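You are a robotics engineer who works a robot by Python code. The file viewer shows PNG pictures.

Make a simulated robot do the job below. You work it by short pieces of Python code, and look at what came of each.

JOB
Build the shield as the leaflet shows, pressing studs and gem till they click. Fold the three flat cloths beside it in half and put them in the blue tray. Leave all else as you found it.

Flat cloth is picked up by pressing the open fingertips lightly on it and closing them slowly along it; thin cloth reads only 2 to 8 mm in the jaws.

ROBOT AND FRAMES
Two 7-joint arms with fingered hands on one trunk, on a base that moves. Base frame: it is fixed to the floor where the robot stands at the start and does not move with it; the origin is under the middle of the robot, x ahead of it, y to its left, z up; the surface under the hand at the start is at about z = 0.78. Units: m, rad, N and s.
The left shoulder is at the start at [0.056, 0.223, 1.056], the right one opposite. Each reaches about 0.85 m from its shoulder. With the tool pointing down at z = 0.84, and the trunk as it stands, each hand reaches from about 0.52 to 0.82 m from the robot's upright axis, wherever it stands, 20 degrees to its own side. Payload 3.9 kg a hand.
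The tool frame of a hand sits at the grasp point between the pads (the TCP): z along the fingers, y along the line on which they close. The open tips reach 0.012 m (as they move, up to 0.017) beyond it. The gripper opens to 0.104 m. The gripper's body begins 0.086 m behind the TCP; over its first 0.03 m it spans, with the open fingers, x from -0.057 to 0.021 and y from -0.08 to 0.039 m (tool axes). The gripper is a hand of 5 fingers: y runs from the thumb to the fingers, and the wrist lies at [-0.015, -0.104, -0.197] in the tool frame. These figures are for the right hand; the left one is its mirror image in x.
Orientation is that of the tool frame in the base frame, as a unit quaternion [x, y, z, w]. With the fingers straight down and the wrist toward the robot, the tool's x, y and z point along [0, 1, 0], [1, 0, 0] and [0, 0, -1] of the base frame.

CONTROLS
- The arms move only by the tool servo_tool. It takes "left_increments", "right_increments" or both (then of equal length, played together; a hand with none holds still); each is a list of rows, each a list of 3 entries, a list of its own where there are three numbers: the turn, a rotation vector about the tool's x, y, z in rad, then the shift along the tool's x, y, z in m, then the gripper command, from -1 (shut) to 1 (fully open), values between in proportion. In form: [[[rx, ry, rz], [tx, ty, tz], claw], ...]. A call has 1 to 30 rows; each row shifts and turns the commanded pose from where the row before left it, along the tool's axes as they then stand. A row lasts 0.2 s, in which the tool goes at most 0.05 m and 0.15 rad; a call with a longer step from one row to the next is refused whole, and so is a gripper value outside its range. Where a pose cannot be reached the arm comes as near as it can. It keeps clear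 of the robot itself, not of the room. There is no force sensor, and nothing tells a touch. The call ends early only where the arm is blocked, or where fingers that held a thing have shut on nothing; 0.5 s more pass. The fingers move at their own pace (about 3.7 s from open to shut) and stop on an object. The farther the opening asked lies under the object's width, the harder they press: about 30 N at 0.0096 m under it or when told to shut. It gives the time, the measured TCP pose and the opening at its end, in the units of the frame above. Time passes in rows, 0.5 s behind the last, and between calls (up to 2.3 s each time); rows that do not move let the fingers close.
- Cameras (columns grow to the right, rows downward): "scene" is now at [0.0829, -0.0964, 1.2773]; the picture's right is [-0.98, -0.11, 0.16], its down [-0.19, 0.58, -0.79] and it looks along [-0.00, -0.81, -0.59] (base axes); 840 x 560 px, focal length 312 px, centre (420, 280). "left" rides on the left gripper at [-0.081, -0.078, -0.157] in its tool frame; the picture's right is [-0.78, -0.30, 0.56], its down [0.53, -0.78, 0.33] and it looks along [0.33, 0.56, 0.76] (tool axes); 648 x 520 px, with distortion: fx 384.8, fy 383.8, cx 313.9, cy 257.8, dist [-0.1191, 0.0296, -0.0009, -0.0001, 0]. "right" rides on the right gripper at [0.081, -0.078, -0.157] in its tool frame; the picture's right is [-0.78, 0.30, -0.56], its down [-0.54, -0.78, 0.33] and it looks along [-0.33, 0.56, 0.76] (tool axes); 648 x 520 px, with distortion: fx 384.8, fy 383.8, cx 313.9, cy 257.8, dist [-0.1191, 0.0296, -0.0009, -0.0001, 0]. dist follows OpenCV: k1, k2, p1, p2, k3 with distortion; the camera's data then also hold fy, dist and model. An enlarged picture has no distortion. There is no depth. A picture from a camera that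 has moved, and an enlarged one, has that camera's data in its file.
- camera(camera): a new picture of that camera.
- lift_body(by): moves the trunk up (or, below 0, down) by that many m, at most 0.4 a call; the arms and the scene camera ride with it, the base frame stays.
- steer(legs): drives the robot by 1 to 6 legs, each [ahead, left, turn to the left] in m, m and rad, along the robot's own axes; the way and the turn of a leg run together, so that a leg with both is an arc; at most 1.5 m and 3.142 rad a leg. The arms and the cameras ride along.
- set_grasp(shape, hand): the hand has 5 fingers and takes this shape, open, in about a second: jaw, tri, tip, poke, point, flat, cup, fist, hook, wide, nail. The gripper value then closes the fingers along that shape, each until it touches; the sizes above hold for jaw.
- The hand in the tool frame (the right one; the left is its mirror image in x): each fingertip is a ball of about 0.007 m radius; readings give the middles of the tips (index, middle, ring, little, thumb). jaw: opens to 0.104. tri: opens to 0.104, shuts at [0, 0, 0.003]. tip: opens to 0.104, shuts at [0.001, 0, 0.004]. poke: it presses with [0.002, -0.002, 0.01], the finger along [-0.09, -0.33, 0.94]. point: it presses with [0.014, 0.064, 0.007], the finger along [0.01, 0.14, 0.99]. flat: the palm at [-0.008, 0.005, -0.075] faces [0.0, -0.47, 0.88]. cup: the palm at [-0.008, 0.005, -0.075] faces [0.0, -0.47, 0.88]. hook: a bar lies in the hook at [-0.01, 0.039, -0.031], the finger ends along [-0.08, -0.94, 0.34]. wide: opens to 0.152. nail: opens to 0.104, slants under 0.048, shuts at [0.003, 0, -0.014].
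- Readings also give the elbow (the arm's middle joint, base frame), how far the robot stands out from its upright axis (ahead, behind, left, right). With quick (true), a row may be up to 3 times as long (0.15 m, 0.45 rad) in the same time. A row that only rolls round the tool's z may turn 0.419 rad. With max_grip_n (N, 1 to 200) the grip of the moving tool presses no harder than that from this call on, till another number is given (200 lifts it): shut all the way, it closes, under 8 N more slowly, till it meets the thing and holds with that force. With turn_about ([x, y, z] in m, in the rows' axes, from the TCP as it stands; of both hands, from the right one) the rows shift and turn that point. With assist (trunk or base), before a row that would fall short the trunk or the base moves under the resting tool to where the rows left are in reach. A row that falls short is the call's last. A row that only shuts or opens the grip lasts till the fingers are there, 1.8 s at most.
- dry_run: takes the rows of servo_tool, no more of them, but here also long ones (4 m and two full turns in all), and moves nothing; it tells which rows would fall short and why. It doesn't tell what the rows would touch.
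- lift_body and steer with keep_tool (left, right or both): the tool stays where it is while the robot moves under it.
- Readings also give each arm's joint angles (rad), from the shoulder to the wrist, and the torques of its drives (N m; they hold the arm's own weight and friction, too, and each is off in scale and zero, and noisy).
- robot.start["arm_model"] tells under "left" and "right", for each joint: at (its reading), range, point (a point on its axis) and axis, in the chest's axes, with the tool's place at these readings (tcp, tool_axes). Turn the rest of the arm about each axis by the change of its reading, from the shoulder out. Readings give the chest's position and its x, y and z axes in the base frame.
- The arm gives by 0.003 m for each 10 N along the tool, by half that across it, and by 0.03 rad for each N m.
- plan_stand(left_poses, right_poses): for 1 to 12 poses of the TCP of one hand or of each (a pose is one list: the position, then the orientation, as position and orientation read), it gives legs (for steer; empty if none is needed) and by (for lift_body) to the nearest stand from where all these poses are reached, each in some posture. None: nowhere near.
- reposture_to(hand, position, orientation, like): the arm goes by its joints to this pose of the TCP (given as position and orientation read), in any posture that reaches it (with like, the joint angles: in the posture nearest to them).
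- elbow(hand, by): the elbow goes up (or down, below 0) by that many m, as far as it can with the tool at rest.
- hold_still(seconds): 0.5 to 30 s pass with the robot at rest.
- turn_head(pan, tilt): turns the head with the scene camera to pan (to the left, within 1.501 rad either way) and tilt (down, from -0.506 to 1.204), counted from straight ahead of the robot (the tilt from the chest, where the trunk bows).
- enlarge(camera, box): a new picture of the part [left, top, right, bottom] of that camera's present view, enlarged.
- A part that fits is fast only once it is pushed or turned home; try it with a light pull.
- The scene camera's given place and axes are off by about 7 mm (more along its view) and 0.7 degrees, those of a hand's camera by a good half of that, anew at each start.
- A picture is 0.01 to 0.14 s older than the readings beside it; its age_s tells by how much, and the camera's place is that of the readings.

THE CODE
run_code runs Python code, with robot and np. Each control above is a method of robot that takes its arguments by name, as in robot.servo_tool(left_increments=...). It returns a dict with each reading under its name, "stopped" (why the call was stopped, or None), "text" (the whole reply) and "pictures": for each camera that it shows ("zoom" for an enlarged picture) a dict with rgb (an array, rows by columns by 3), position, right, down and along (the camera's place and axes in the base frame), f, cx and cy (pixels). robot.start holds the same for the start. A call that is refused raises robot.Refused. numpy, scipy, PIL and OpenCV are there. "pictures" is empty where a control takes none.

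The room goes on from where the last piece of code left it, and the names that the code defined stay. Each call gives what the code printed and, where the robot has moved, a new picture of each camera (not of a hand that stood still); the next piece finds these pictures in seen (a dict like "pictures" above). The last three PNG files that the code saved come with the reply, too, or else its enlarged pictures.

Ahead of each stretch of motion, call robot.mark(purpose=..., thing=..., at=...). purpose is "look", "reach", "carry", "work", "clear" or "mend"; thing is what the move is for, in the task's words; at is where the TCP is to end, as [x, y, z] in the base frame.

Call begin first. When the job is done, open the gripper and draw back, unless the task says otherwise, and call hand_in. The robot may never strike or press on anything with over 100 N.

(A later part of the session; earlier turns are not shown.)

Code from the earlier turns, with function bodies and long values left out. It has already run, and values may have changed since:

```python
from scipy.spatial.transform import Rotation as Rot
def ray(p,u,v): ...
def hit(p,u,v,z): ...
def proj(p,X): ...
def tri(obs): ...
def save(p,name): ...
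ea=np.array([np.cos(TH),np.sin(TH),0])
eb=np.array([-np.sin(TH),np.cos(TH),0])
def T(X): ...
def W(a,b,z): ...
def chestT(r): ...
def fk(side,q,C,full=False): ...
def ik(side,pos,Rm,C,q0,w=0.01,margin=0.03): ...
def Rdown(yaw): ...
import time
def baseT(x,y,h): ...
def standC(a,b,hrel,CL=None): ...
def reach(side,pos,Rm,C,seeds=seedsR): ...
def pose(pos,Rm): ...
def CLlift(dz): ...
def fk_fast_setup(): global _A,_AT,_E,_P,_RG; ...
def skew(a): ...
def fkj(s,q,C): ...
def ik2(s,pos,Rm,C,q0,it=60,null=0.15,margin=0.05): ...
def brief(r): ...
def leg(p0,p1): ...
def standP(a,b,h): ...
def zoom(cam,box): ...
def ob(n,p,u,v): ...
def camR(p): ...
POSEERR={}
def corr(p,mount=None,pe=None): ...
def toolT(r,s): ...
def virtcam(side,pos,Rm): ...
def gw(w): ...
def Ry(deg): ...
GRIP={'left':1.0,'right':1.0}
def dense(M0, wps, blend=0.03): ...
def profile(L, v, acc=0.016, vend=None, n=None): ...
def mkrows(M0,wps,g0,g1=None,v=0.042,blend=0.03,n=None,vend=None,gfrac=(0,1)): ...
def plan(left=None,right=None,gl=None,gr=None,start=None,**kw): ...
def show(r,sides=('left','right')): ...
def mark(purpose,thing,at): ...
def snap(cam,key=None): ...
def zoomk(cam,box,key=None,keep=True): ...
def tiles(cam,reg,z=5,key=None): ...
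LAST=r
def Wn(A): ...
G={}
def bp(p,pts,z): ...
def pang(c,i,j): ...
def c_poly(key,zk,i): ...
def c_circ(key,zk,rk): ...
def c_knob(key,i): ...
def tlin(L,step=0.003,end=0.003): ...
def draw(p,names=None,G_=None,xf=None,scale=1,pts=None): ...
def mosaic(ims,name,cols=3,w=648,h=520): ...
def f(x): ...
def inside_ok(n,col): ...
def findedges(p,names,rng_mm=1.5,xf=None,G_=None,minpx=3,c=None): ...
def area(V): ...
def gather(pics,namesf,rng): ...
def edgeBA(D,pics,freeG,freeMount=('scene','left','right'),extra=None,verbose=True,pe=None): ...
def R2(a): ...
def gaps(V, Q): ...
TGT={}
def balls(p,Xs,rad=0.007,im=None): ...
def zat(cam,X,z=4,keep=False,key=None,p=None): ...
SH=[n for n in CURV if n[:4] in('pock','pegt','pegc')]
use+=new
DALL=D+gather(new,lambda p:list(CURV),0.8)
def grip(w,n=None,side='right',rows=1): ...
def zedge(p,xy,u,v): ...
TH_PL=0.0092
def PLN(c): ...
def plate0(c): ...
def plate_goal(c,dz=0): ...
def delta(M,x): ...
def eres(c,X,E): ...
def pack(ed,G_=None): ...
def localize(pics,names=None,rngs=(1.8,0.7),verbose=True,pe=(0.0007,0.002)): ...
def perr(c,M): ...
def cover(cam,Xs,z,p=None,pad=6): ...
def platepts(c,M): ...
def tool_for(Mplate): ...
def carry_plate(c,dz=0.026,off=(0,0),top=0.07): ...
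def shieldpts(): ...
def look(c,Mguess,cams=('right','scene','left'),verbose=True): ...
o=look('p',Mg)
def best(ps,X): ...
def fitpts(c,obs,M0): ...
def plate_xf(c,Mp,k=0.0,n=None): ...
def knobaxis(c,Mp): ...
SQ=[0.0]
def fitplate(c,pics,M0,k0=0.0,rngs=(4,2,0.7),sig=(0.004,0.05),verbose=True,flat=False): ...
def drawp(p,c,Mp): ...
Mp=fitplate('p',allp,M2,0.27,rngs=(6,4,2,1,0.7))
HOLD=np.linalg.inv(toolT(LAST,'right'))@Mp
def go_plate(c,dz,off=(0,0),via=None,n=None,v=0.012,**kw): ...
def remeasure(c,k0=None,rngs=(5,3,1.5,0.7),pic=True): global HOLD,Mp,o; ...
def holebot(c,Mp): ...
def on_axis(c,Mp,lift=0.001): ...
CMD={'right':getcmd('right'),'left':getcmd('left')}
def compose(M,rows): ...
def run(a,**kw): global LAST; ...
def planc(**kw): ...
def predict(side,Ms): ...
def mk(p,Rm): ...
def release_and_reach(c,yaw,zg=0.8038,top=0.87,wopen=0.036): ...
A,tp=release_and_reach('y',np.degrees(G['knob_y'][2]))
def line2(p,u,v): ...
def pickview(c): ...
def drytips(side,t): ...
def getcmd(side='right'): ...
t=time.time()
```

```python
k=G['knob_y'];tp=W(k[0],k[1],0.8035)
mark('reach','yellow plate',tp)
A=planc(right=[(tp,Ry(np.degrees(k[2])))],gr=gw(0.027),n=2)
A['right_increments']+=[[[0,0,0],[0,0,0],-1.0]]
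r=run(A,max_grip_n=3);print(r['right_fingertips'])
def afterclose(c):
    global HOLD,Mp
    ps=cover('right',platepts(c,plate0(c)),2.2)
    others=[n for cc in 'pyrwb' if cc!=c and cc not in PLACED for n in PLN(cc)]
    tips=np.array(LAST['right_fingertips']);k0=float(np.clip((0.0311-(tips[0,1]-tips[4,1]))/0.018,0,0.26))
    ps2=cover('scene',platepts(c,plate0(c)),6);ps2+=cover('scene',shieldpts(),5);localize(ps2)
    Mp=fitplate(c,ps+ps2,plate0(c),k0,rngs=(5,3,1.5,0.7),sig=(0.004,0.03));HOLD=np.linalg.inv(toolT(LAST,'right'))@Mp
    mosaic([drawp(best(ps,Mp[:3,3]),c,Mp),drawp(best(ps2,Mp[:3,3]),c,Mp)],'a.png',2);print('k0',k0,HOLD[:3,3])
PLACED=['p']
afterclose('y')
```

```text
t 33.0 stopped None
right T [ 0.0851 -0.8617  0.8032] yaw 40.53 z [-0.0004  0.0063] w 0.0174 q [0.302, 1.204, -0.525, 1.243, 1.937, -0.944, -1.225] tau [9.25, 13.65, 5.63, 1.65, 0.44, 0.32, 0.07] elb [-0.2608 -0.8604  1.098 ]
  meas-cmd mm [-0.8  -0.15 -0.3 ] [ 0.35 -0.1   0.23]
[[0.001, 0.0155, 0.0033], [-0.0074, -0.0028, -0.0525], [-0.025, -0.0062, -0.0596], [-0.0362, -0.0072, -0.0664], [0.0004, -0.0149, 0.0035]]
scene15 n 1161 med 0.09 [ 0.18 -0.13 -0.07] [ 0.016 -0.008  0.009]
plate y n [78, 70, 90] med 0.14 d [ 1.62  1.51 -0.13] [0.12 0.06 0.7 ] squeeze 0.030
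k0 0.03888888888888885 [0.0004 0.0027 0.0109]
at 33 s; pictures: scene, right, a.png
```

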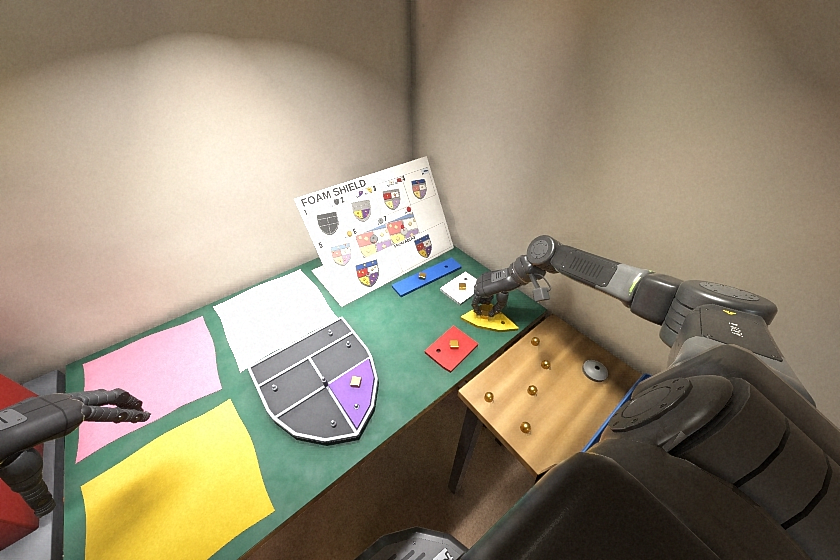

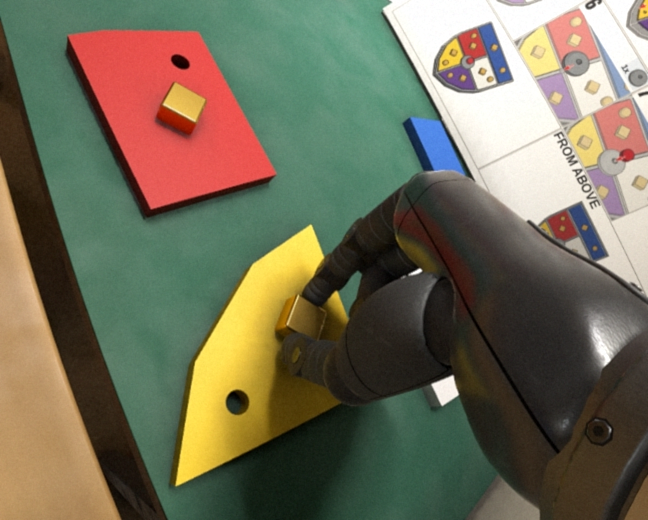

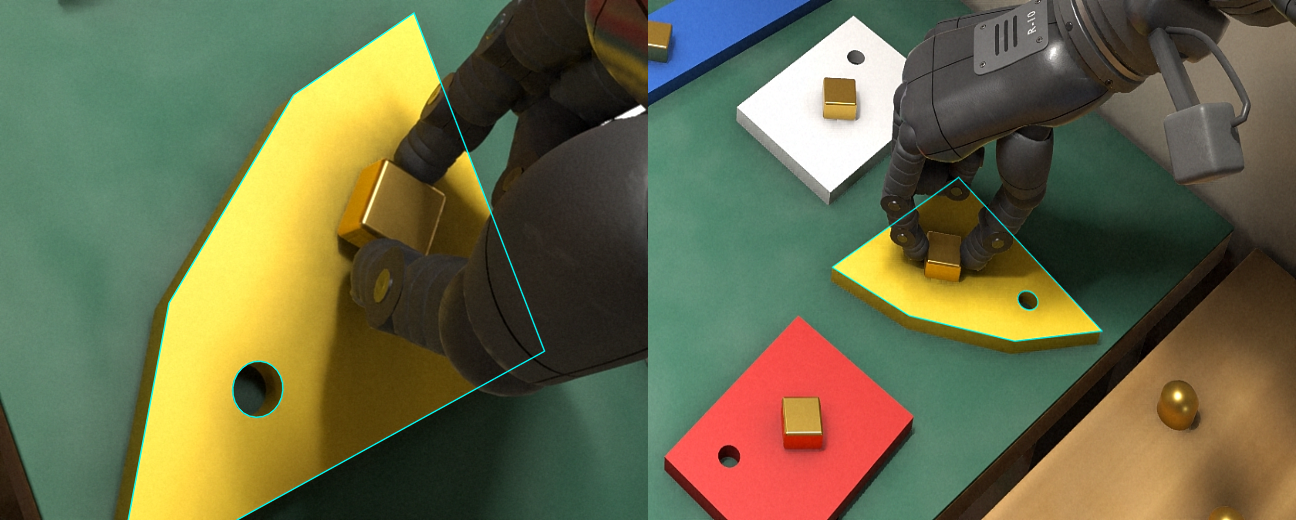

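```python
def carry_plate(c,dz=0.022,off=(0,0),top=0.875,via=None):
    g=plate_goal(c,dz);g[:3,3]+=off[0]*ea+off[1]*eb;Mt=tool_for(g);M0=CMD['right']
    up=M0[:3,3].copy();up[2]=top;ov=Mt[:3,3].copy();ov[2]=top
    return planc(right=[(up,M0[:3,:3])]+(via or [])+[(ov,Mt[:3,:3]),(Mt[:3,3],Mt[:3,:3])],v=0.038,blend=0.03,vend=0.006)
mark('carry','yellow plate',W(*TGT['y'][:2],0.82))
A=carry_plate('y',0.022,(-0.003,0.003));print(len(A['right_increments']))
r=run(A)
def sqz():
    tips=np.array(LAST['right_fingertips']);return float(np.clip((0.0311-(tips[0,1]-tips[4,1]))/0.018,0,0.26))
print(r['right_fingertips'],sqz())
remeasure('y',sqz())
```

```text
18
t 37.6 stopped None
right T [ 0.121  -0.3922  0.8407] yaw 44.57 z [0.0018 0.0078] w 0.0174 q [0.599, 0.501, -0.941, 1.922, 0.67, -1.18, 0.183] tau [12.65, 1.67, 4.64, 4.73, -0.03, 0.79, -0.03] elb [-0.1278 -0.7115  0.975 ]
  meas-cmd mm [-0.14 -0.36 -0.21] [ 0.14 -0.11  0.06]
[[0.001, 0.0155, 0.0033], [-0.0074, -0.0028, -0.0525], [-0.025, -0.0062, -0.0596], [-0.0362, -0.0072, -0.0664], [0.0003, -0.0147, 0.0031]] 0.050000000000000086
plate y n [75, 54, 68, 42, 36, 68, 33, 85, 31, 73] med 0.11 d [-1.    0.35  0.22] [-0.5  -0.08  0.05] squeeze 0.096
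off goal a,b,z mm [-4.2   2.67 22.02] rot a,b,z deg [-0.27 -0.29  0.11] hole-peg [-4.05  2.7 ]
at 38 s; pictures: scene, right, a.png
```

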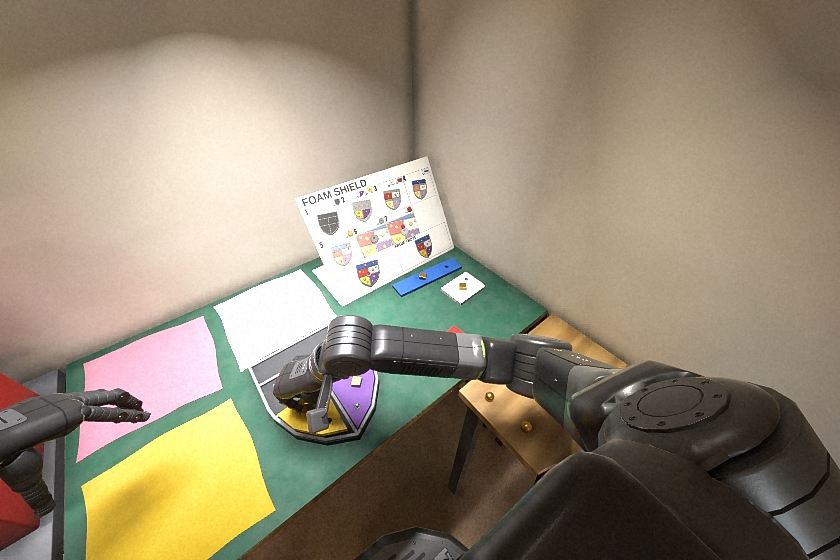

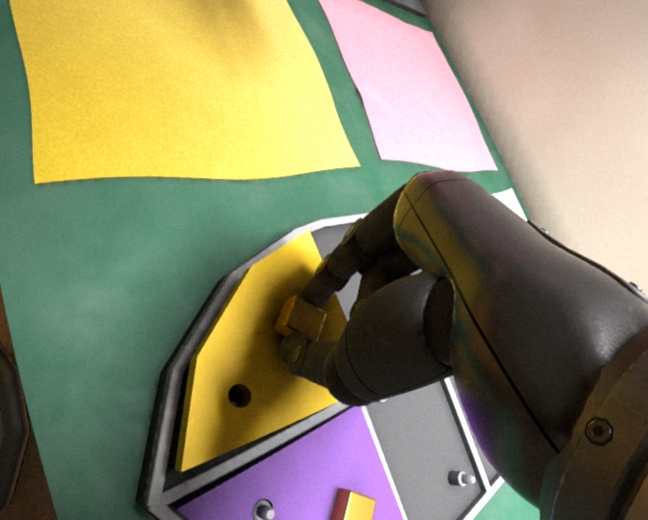

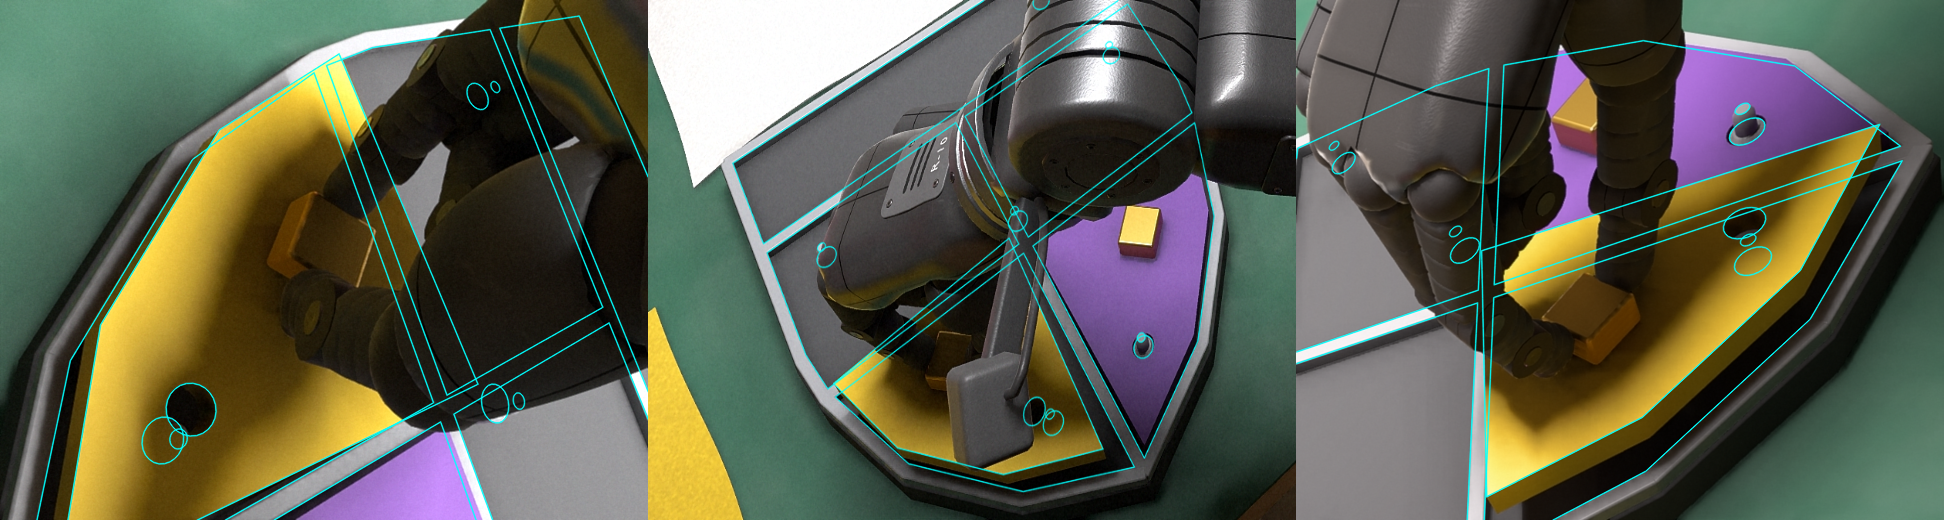

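```python
def rel_plate(c,dzs,v=0.009,vend=0.003,**kw):
    C=CMD['right'];w=[]
    for dz in dzs:
        Mt=plate_goal(c,dz)@np.linalg.inv(Mp)@C;w.append((Mt[:3,3],Mt[:3,:3]))
    return run(planc(right=w,v=v,blend=0.002,vend=vend),**kw)
r=rel_plate('y',[0.0200,0.0105],v=0.006)
remeasure('y',SQ[0],rngs=(3,1.5,0.7));print(r['right_fingertips'],T(holebot('y',Mp)),G['peg_y'])
b=zat('right',W(*G['peg_y'],0.82),6);save(b,'b.png')
```

```text
t 38.5 stopped None
right T [ 0.1246 -0.3956  0.8292] yaw 44.56 z [-0.0055  0.0115] w 0.0174 q [0.59, 0.503, -0.942, 1.883, 0.684, -1.147, 0.157] tau [12.62, 0.83, 4.36, 4.64, -0.26, 0.86, 0.0] elb [-0.1297 -0.7121  0.974 ]
  meas-cmd mm [-0.75 -1.02 -0.19] [0.13 0.03 0.18]
plate y n [74, 44, 69, 36, 39, 69, 36, 87, 34, 77] med 0.14 d [-1.27  0.76 -0.01] [5.19 7.13 2.4 ] squeeze 0.099
off goal a,b,z mm [-2.09 -0.38 10.51] rot a,b,z deg [2.46 8.58 2.52] hole-peg [-0.39 -2.32]
[[0.001, 0.0155, 0.0033], [-0.0074, -0.0028, -0.0525], [-0.025, -0.0062, -0.0596], [-0.0362, -0.0072, -0.0664], [0.0003, -0.0147, 0.0031]] [ 0.0791 -0.4206  0.8149] [ 0.0809 -0.4187]
at 39 s; pictures: scene, right, a.png, b.png
```

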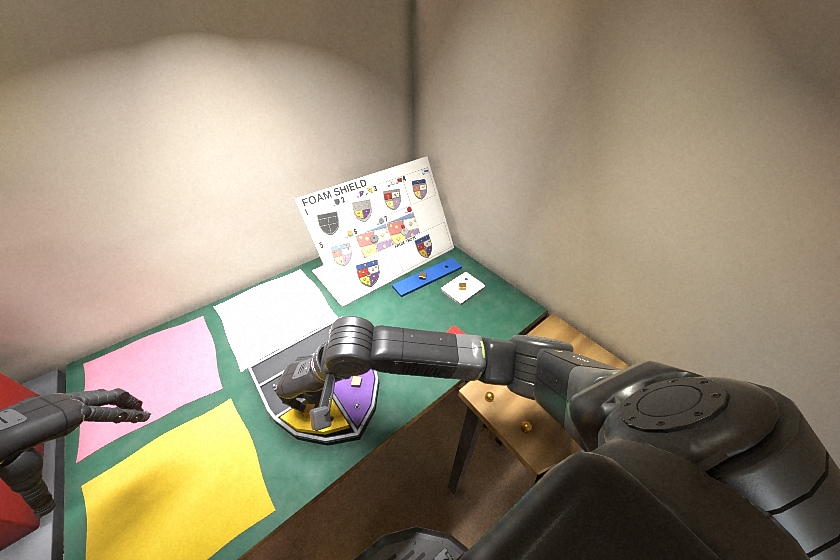

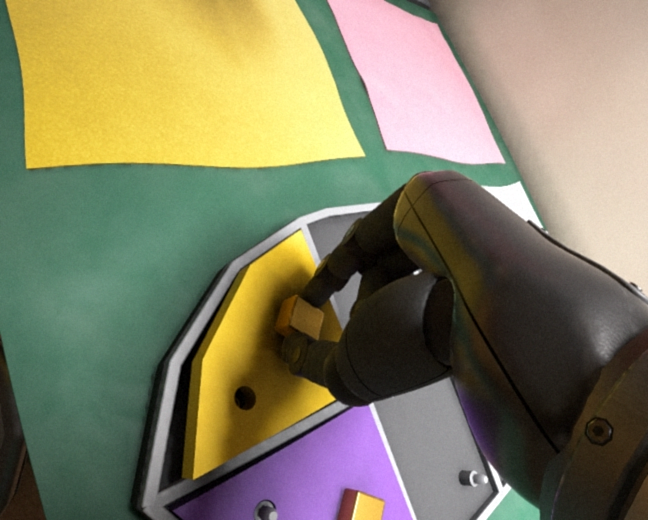

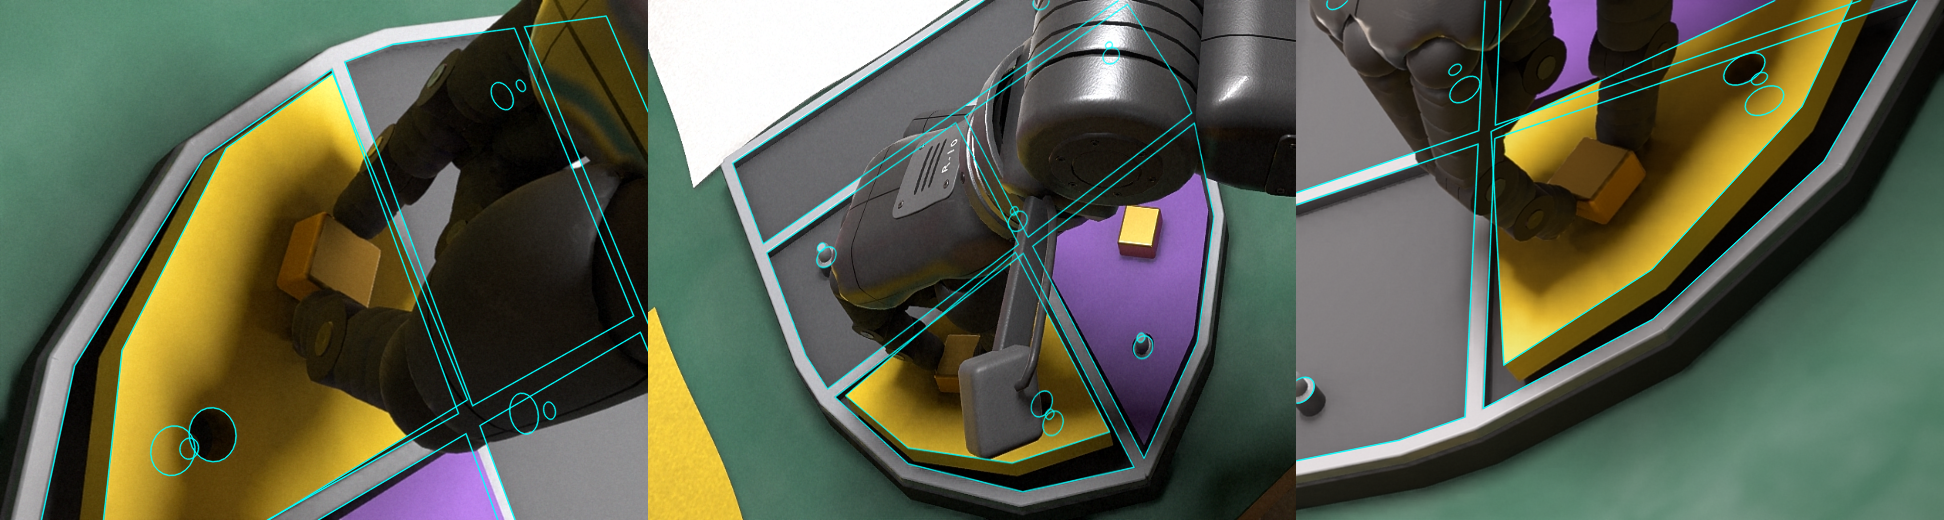

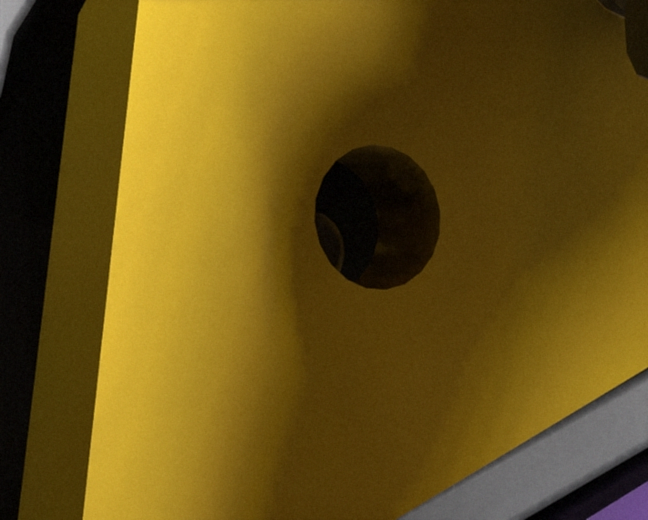

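```python
def sq_goal(c,k,dz=0):
    g=plate_goal(c,dz);n=knobaxis(c,g);V=np.c_[G['poly_'+c],np.full(len(G['poly_'+c]),G['z_pl'][0])];Hh=np.array([[*G['hole_'+c],G['z_pl'][0]]])
    def at(an):
        M=delta(g,np.r_[0,0,0,0,0,an]);xf=plate_xf(c,M,k+1e-9,knobaxis(c,M));d=W(*G['peg_'+c],0)-xf(0,Hh)[0];d[2]=0;M[:3,3]+=d
        return M,gaps(T(plate_xf(c,M,k+1e-9,knobaxis(c,M))(0,V))[:,:2],G['pock_'+c]).min()
    res=[at(an) for an in np.radians(np.linspace(-2,2,41))];return max(res,key=lambda x:x[1])
for k_ in (0,0.03,0.06,0.1):
    M,gp=sq_goal('y',k_);print(k_,gp,(T(M[:3,3])[:2]-TGT['y'][:2])*1e3,np.degrees(Rot.from_matrix(M[:3,:3]).as_rotvec()[2]-TGT['y'][2]))
def rel_plate(c,dzs,k,v=0.009,vend=0.003,n=None,off=(0,0),**kw):
    C=CMD['right'];w=[]
    for dz in dzs:
        g=sq_goal(c,k,dz)[0];g[:3,3]+=off[0]*ea+off[1]*eb;Mt=g@np.linalg.inv(Mp)@C;w.append((Mt[:3,3],Mt[:3,:3]))
    return run(planc(right=w,v=v,blend=0.002,vend=vend,n=n),**kw)
def sqerr(c):
    xf=plate_xf(c,Mp,SQ[0]+1e-9,knobaxis(c,Mp));hb=T(xf(0,np.array([[*G['hole_'+c],G['z_pl'][0]-TH_PL]]))[0])
    V=T(xf(0,np.c_[G['poly_'+c],np.full(len(G['poly_'+c]),G['z_pl'][0]-TH_PL)]))
    print('squeezed hole bottom - peg',((hb[:2]-G['peg_'+c])*1e3).round(2),'z %.4f'%hb[2],'gaps',(gaps(V[:,:2],G['pock_'+c])*1e3).round(1),'corner z',V[:,2])
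mark('mend','yellow plate',W(*TGT['y'][:2],0.83))
r=rel_plate('y',[0.0135],0.06,v=0.008,n=8,max_grip_n=1)
remeasure('y',0.06,rngs=(5,3,1.5,0.7));print(r['right_fingertips']);sqerr('y')
```

```text
0 0.0014209653665465454 [-0.0976 -0.1177] -7.951386703658792e-16
0.03 0.0011639008286186056 [-1.3341 -0.8738] 0.39999999999999974
0.06 0.0009098928222164231 [-2.5578 -1.6459] 0.7999999999999995
0.1 0.0005492903751462071 [-4.1965 -2.6524] 1.4000000000000012
t 40.4 stopped None
right T [ 0.1221 -0.3957  0.8322] yaw 42.87 z [ 0.1461 -0.0322] w 0.0177 q [0.522, 0.511, -0.963, 1.983, 0.436, -1.124, 0.236] tau [11.79, 0.78, 4.3, 5.33, -0.44, 0.68, 0.07] elb [-0.1474 -0.7131  0.964 ]
  meas-cmd mm [-1.09 -0.33 -0.35] [ 0.11 -0.12 -0.12]
plate y n [66, 58, 65, 55, 19, 44, 32, 69, 30, 63] med 0.14 d [ 1.06 -0.8  -0.15] [-4.54 -4.2  -3.28] squeeze 0.056
off goal a,b,z mm [-1.59 -1.36 13.26] rot a,b,z deg [-2.86 -5.62 -2.78] hole-peg [-2.54  0.88]
[[-0.0002, 0.0168, 0.0044], [-0.0084, -0.0046, -0.0499], [-0.0243, -0.0057, -0.0578], [-0.0369, -0.0083, -0.0645], [0.0008, -0.0154, 0.0034]]
squeezed hole bottom - peg [0.41 2.28] z 0.8090 gaps [ 2.1  4.3 -1.3  7.2 -0.1  1.4  0.4  3.3  3.4  6.7] corner z [0.813  0.8179 0.8064 0.8067 0.8092]
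at 40 s; pictures: scene, right, a.png
```

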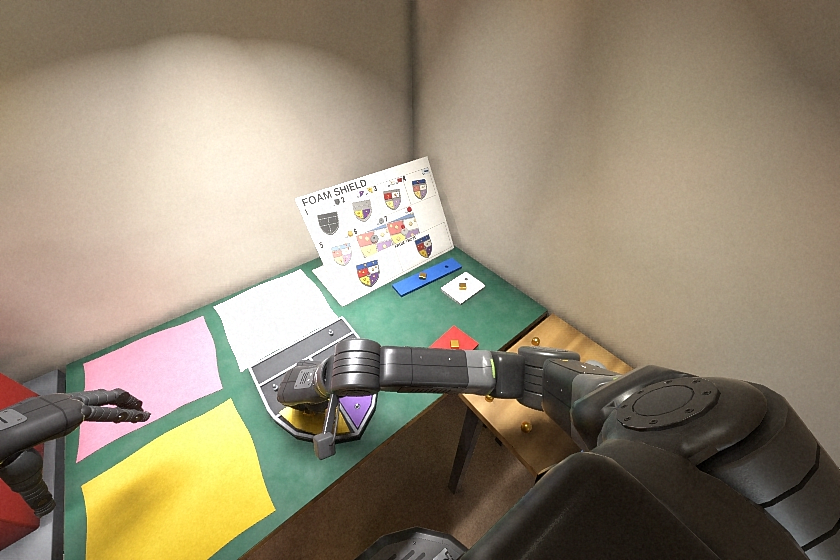

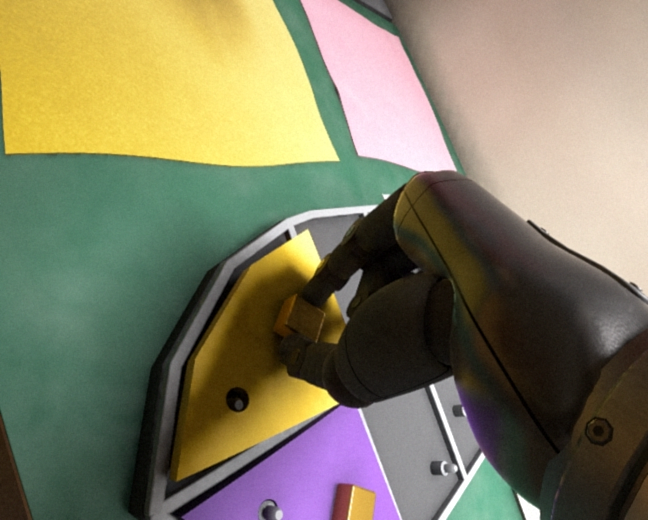

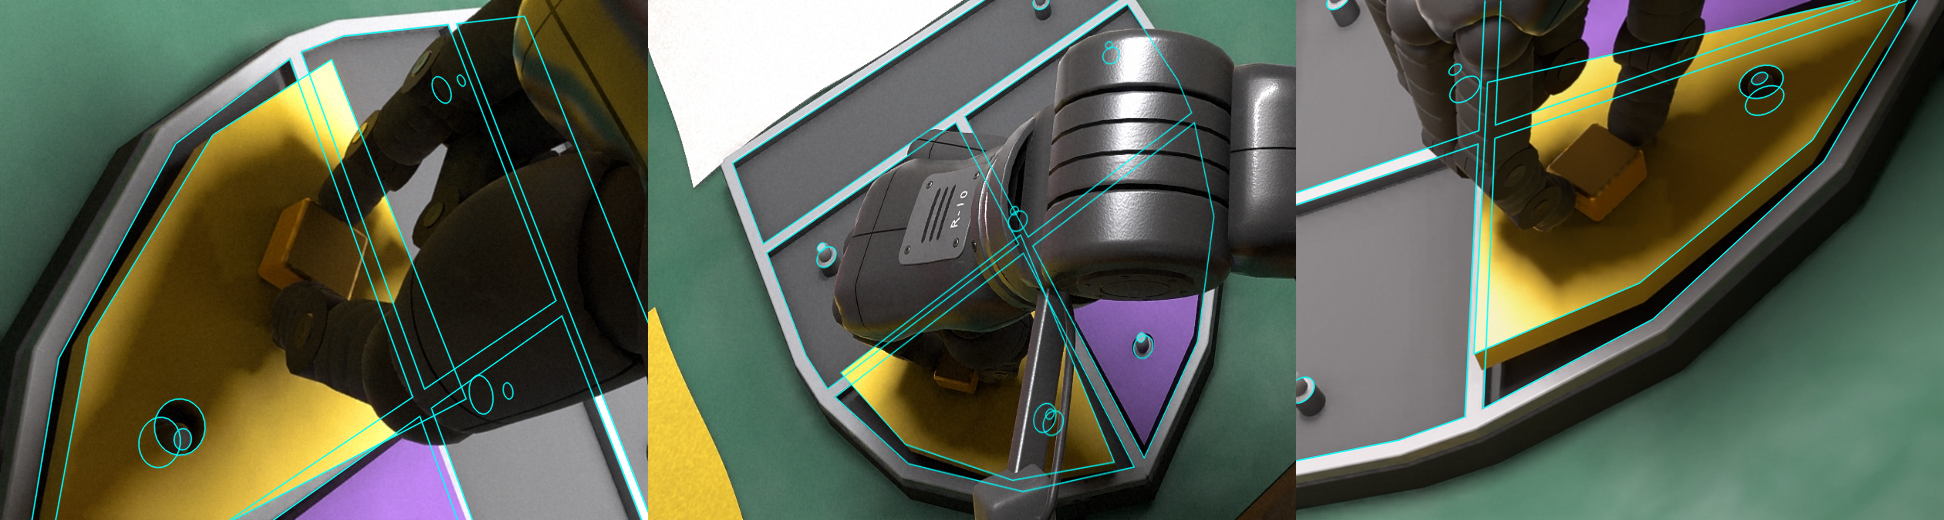

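```python
r=rel_plate('y',[0.011],0.04,v=0.008,n=6)
remeasure('y',0.04,rngs=(5,3,1.5,0.7));print(r['right_fingertips']);sqerr('y')
```

```text
t 41.9 stopped None
right T [ 0.1236 -0.3961  0.8303] yaw 46.13 z [0.0533 0.0192] w 0.0162 q [0.581, 0.534, -0.965, 1.915, 0.651, -1.084, 0.152] tau [13.05, 1.9, 4.47, 4.59, -0.15, 0.83, 0.01] elb [-0.1353 -0.7205  0.977 ]
  meas-cmd mm [-0.66 -0.27  0.05] [-0.18 -0.29  0.23]
plate y n [73, 49, 68, 43, 24, 47, 34, 83, 32, 72] med 0.14 d [ 0.3   0.16 -0.37] [ 1.59 -0.54  1.6 ] squeeze 0.054
off goal a,b,z mm [-1.03 -0.84 10.93] rot a,b,z deg [ 1.47 -0.26  2.47] hole-peg [ 0.23 -2.62]
[[-0.0002, 0.0168, 0.0044], [-0.0084, -0.0046, -0.0499], [-0.0243, -0.0057, -0.0578], [-0.0369, -0.0083, -0.0645], [0.0001, -0.0153, 0.0035]]
squeezed hole bottom - peg [ 2.08 -0.4 ] z 0.8089 gaps [ 6.9 -0.1  3.   1.3  5.6  2.8  2.9  0.8  2.   1. ] corner z [0.8112 0.8087 0.8082 0.8094 0.8106]
at 42 s; pictures: scene, right, a.png
```

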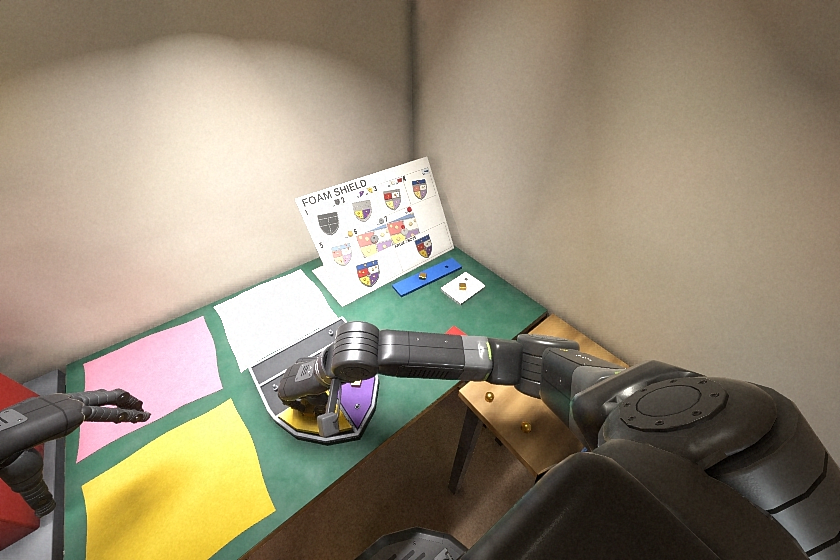

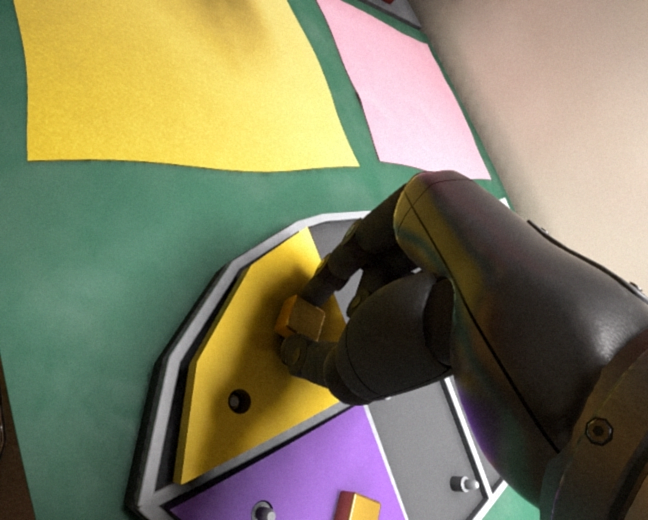

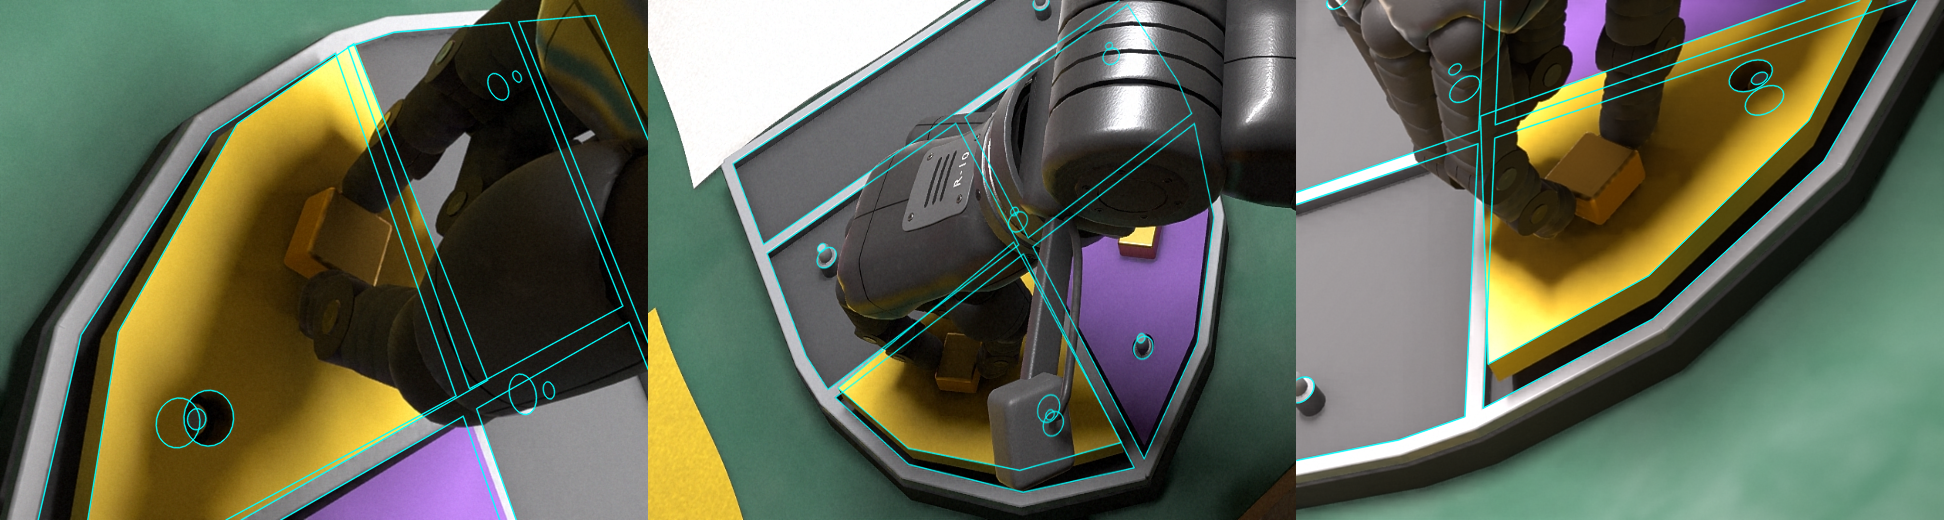

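```python
def insert_rows(c,k,dz0,rad=0.0007,dzend=0.0):
    C=CMD['right'];seq=[(dz0,0,0),(dz0-0.001,0,0),(0.0088,0,0)]
    for i in range(5):
        an=2*np.pi*i/4;seq.append((0.0078-0.0007*i,rad*np.cos(an),rad*np.sin(an)))
    seq+=[(0.0035,0,0),(0.0015,0,0),(dzend,0,0)]
    rows=[];M=C.copy()
    for dz,da,db in seq:
        g=sq_goal(c,k,dz)[0];g[:3,3]+=da*ea+db*eb;N=g@np.linalg.inv(Mp)@C
        rows.append([Rot.from_matrix(M[:3,:3].T@N[:3,:3]).as_rotvec().tolist(),(M[:3,:3].T@(N[:3,3]-M[:3,3])).tolist(),GRIP['right']]);M=N
    return {'right_increments':rows}
mark('carry','yellow plate',W(*TGT['y'][:2],0.82))
r=run(insert_rows('y',0.048,0.011))
remeasure('y',0.04,rngs=(6,4,2,0.7));print(r['right_fingertips']);sqerr('y')
```

```text
t 44.3 stopped None
right T [ 0.1231 -0.3967  0.8194] yaw 44.18 z [ 0.0437 -0.0061] w 0.0162 q [0.567, 0.517, -0.976, 1.899, 0.597, -1.101, 0.188] tau [12.22, 1.09, 4.25, 4.62, -0.27, 0.73, 0.0] elb [-0.1373 -0.7148  0.972 ]
  meas-cmd mm [-0.15 -0.67  0.02] [ 0.02 -0.03  0.13]
plate y n [66, 38, 67, 31, 21, 56, 26, 73, 28, 74] med 0.15 d [-0.26  0.02  0.3 ] [-0.16 -0.33 -0.54] squeeze 0.053
off goal a,b,z mm [-1.83 -1.83  0.26] rot a,b,z deg [ 0.08 -0.06 -0.05] hole-peg [-1.76 -1.67]
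[[-0.0002, 0.0168, 0.0044], [-0.0084, -0.0046, -0.0499], [-0.0243, -0.0057, -0.0578], [-0.0369, -0.0083, -0.0645], [0.0001, -0.0153, 0.0035]]
squeezed hole bottom - peg [0.12 0.2 ] z 0.7990 gaps [5.4 2.8 0.2 3.4 2.  1.4 1.4 1.7 2.8 3.9] corner z [0.7992 0.799  0.7989 0.799  0.7991]
at 44 s; pictures: scene, right, a.png
```

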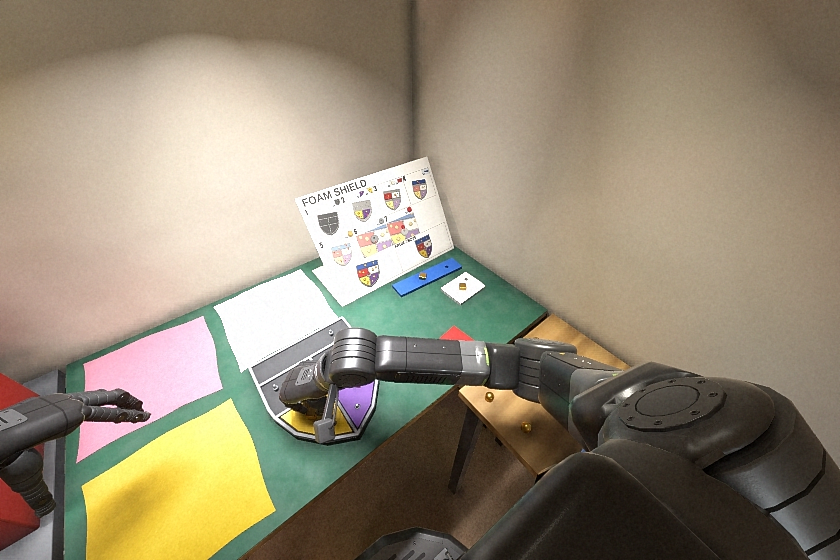

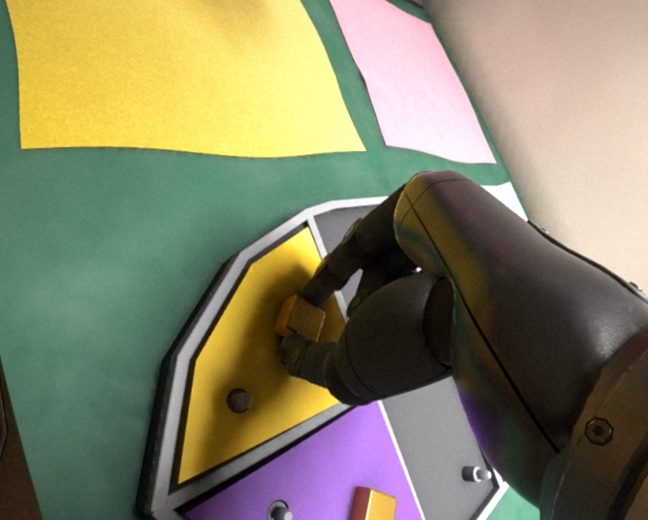

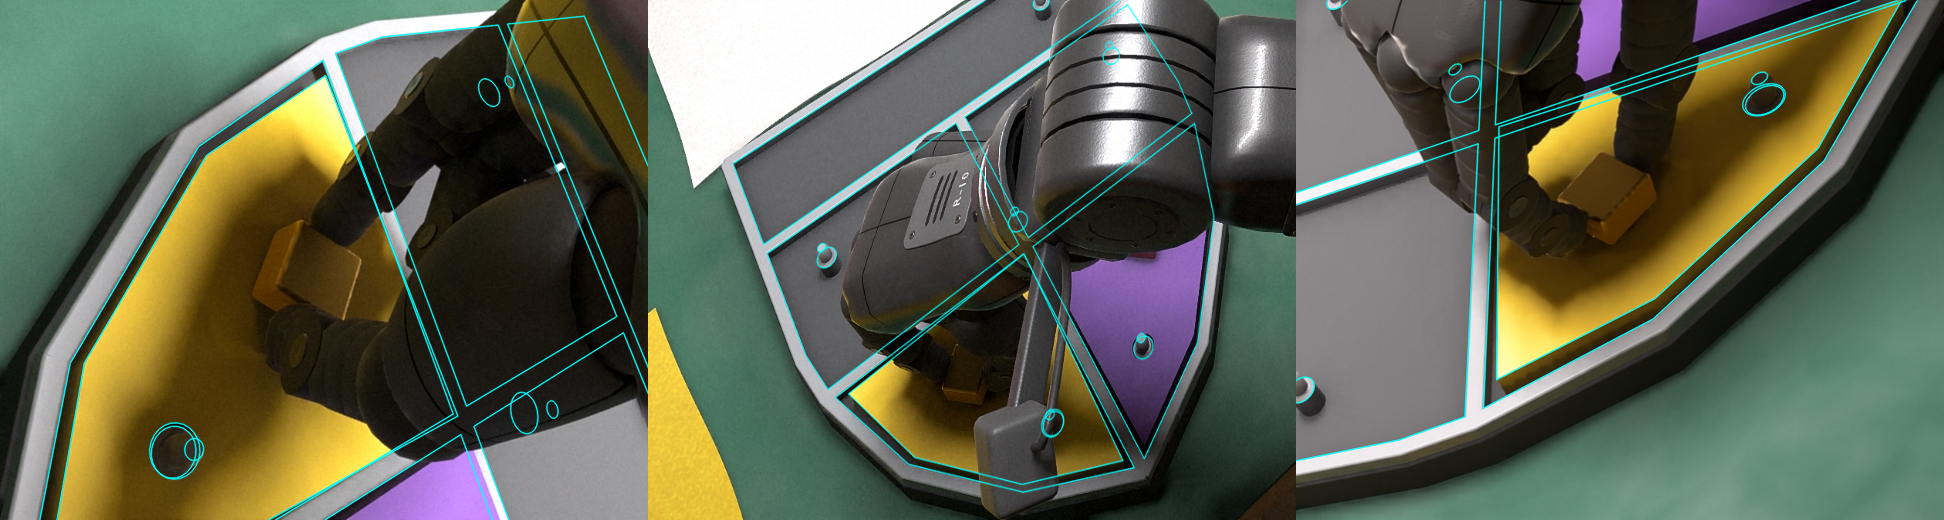

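```python
def checkplates(cs,cam='scene'):
    p=snap(cam);ps=cover(cam,shieldpts(),5,p);localize(ps);out={}
    for c in cs:
        q=cover(cam,platepts(c,plate0(c)),6,p)
        try: out[c]=fitplate(c,q,plate0(c),0.0,rngs=(6,4,2,0.7),sig=(0.01,0.1),flat=True)
        except Exception as e: print(c,'not seen',e)
    return out
chk=checkplates('wb')
z=zat('scene',plate0('w')[:3,3],6);save({'rgb':draw(z)},'a.png')
```

```text
scene20 n 664 med 0.10 [ 0.16 -0.2  -0.22] [ 0.021 -0.011  0.008]
plate w n [103] med 0.05 d [-0.03  0.56 -0.  ] [ 0.    0.   -0.05] squeeze 0.002
plate b n [148] med 0.04 d [-0.11  0.53 -0.  ] [ 0.    0.   -0.09] squeeze 0.003
at 44 s; pictures: a.png
```

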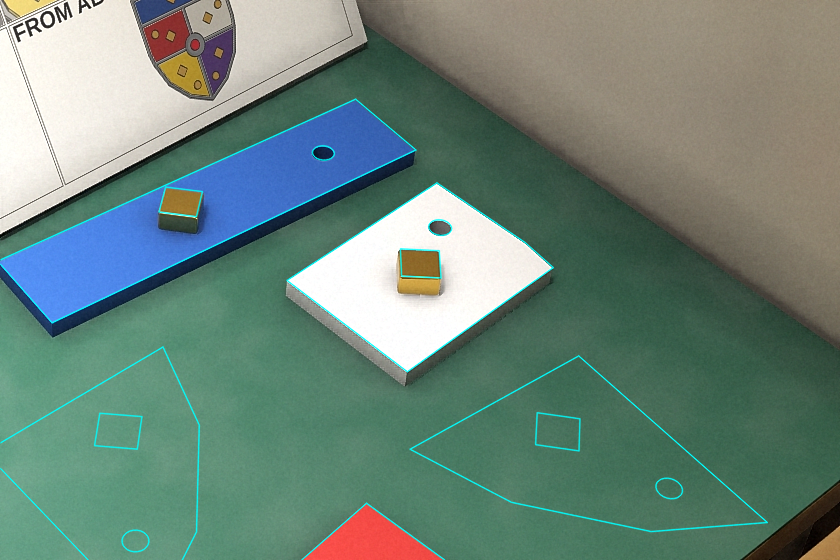

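```python
NAME=dict(p='purple plate',y='yellow plate',r='red plate',w='white plate',b='blue plate')
def letgo(thing,w=0.026):
    mark('clear',thing,CMD['right'][:3,3]);return run({'right_increments':[[[0,0,0],[0,0,0],gw(w)]]})
def reach_rows(c,yaw,zg=0.8033,top=0.872,wopen=0.029):
    k=G['knob_'+c];Rm=Ry(yaw);tp=W(k[0],k[1],zg)-0.001*Rm[:,1];C=CMD['right'];up=C[:3,3].copy();up[2]=top;ov=tp.copy();ov[2]=top
    return planc(right=[(up,C[:3,:3]),(ov,Rm),(tp,Rm)],gr=gw(wopen),gfrac=(0,0.2),blend=0.035,vend=0.005,v=0.042),tp
yaw=np.degrees(G['knob_w'][2])-90
A,tp=reach_rows('w',yaw);predict('right',[mk(tp,Ry(yaw)),mk(W(*TGT['w'][:2],0.82),Ry(-45.7))]);d=robot.dry_run(**A);print(len(A['right_increments']),d['text'][:80])
assert 'every row' in d['text']
letgo('yellow plate');PLACED.append('y')
A,tp=reach_rows('w',yaw)
mark('reach','white plate',tp);r=run(A)
pickview('w')
```

```text
pred [ 0.5   0.86 -0.45  1.27  0.47 -1.05  0.85] err 0.0000 margin 0.96 elbow [-0.189 -0.803  1.029] wrist [ 0.111 -0.829  1.001]
pred [ 0.6   0.22 -0.81  1.58 -0.08 -1.76  1.39] err 0.0000 margin 0.25 elbow [-0.103 -0.626  0.955] wrist [ 0.122 -0.434  1.017]
18 every row is in reach
right fingertips at the last pose, as now bent (base frame
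t 45.7 stopped None
right T [ 0.1229 -0.3965  0.8195] yaw 44.12 z [ 0.0438 -0.0062] w 0.0243 q [0.567, 0.517, -0.974, 1.901, 0.597, -1.101, 0.188] tau [12.52, 1.7, 4.39, 4.69, -0.22, 0.71, 0.0] elb [-0.1373 -0.7148  0.972 ]
  meas-cmd mm [-0.31 -0.52  0.12] [ 0.02 -0.04  0.07]
t 50.5 stopped None
right T [ 0.1989 -0.8895  0.8038] yaw -42.84 z [ 0.0011 -0.0017] w 0.0255 q [0.489, 0.848, -0.431, 1.281, 0.45, -1.063, 0.852] tau [13.12, 9.95, 4.86, 3.88, -0.48, 0.52, 0.04] elb [-0.1906 -0.8037  1.026 ]
  meas-cmd mm [ 0.63 -0.55  0.5 ] [-0.11 -0.03 -0.06]
right22 n 106 med 0.05 [1.06 0.03 0.64] [-0.063 -0.023  0.076]
tips rel knob (tool axes, mm; z = below plate top) [[  0.8  21.8  -8.6]
 [  1.3 -21.3  -9.8]]
at 50 s; pictures: scene, right, a.png
```

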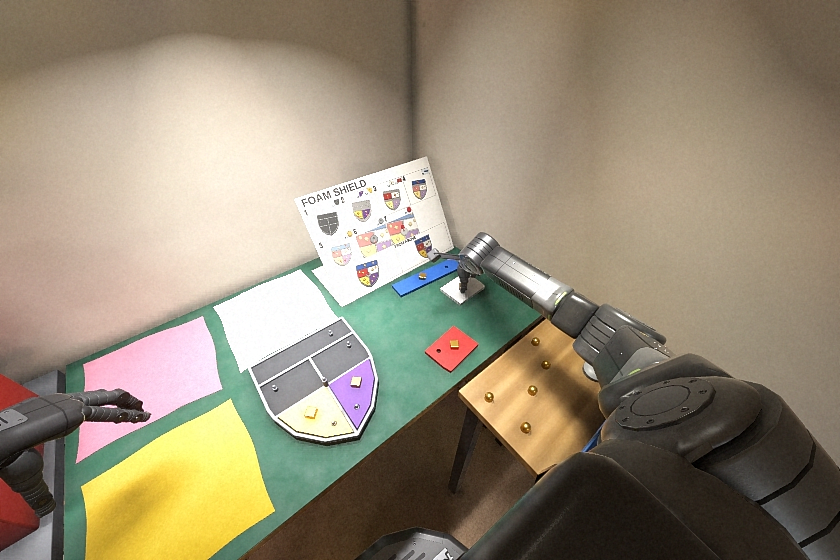

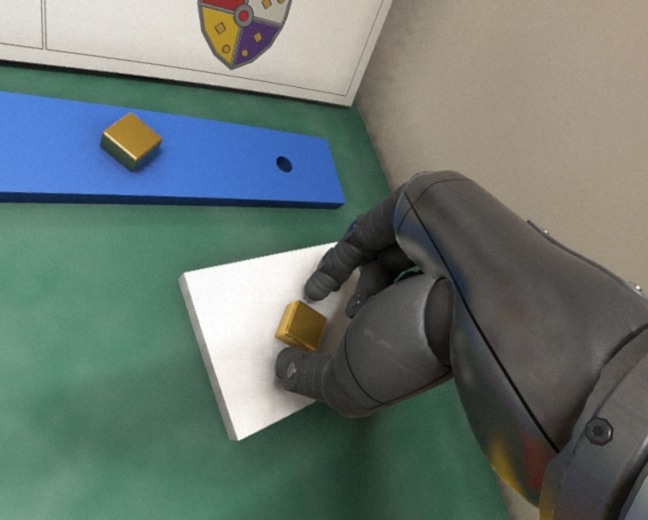

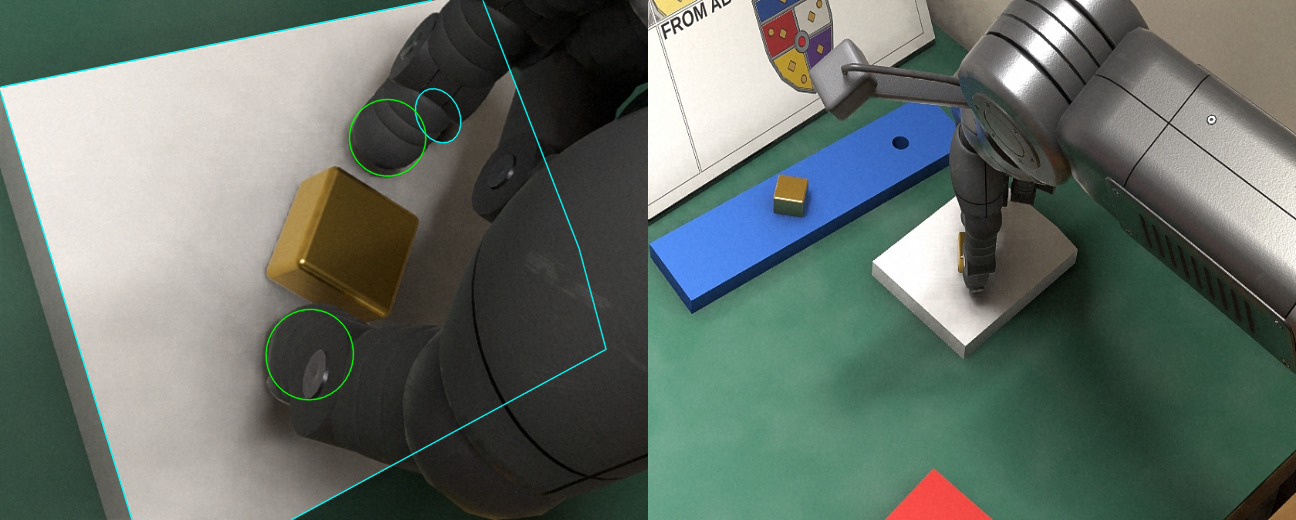

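```python
new=cover('right',np.r_[platepts('w',plate0('w')),platepts('b',plate0('b'))],2.2)
localize(new,PLN('w')+PLN('b'),rngs=(2,0.7))
Dn=gather(new,lambda p:PLN('w')+PLN('b'),0.7);DALL+=Dn;use+=new
Dn=gather(o['right'],lambda p:SH,0.7);DALL+=Dn;use+=o['right']
def close_on(dz,n,thing):
    C=CMD['right'];tp=C[:3,3]+[0,0,dz];mark('reach',thing,tp)
    rows=[[[0,0,0],(C[:3,:3].T@np.array([0,0,dz])).tolist(),-1.0]] if dz else []
    r=run({'right_increments':rows+[[[0,0,0],[0,0,0],-1.0]]},max_grip_n=n);print(r['right_fingertips']);return r
r=close_on(-0.0013,1.5,'white plate')
afterclose('w')
```

```text
right22 n 328 med 0.10 [0.79 0.21 0.45] [-0.143 -0.104  0.069]
t 51.4 stopped None
right T [ 0.1985 -0.889   0.8026] yaw -42.84 z [ 0.0028 -0.0006] w 0.0135 q [0.485, 0.846, -0.431, 1.283, 0.45, -1.061, 0.853] tau [12.28, 9.69, 4.54, 3.56, -0.48, 0.4, 0.06] elb [-0.1906 -0.8037  1.025 ]
  meas-cmd mm [ 0.25 -0.05  0.6 ] [-0.08 -0.14 -0.06]
[[-0.0001, 0.0153, 0.004], [-0.009, -0.0032, -0.049], [-0.0252, -0.0069, -0.0559], [-0.0362, -0.0082, -0.0633], [-0.0001, -0.0161, 0.0033]]
scene23 n 1156 med 0.11 [ 0.16  0.07 -0.14] [ 0.004 -0.007  0.   ]
plate w n [48, 42] med 0.40 d [-1.73  1.59  2.61] [-2.98  0.68 -0.22] squeeze 0.031
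k0 0.0 [-0.0009 -0.0014  0.0076]
at 51 s; pictures: scene, right, a.png
```

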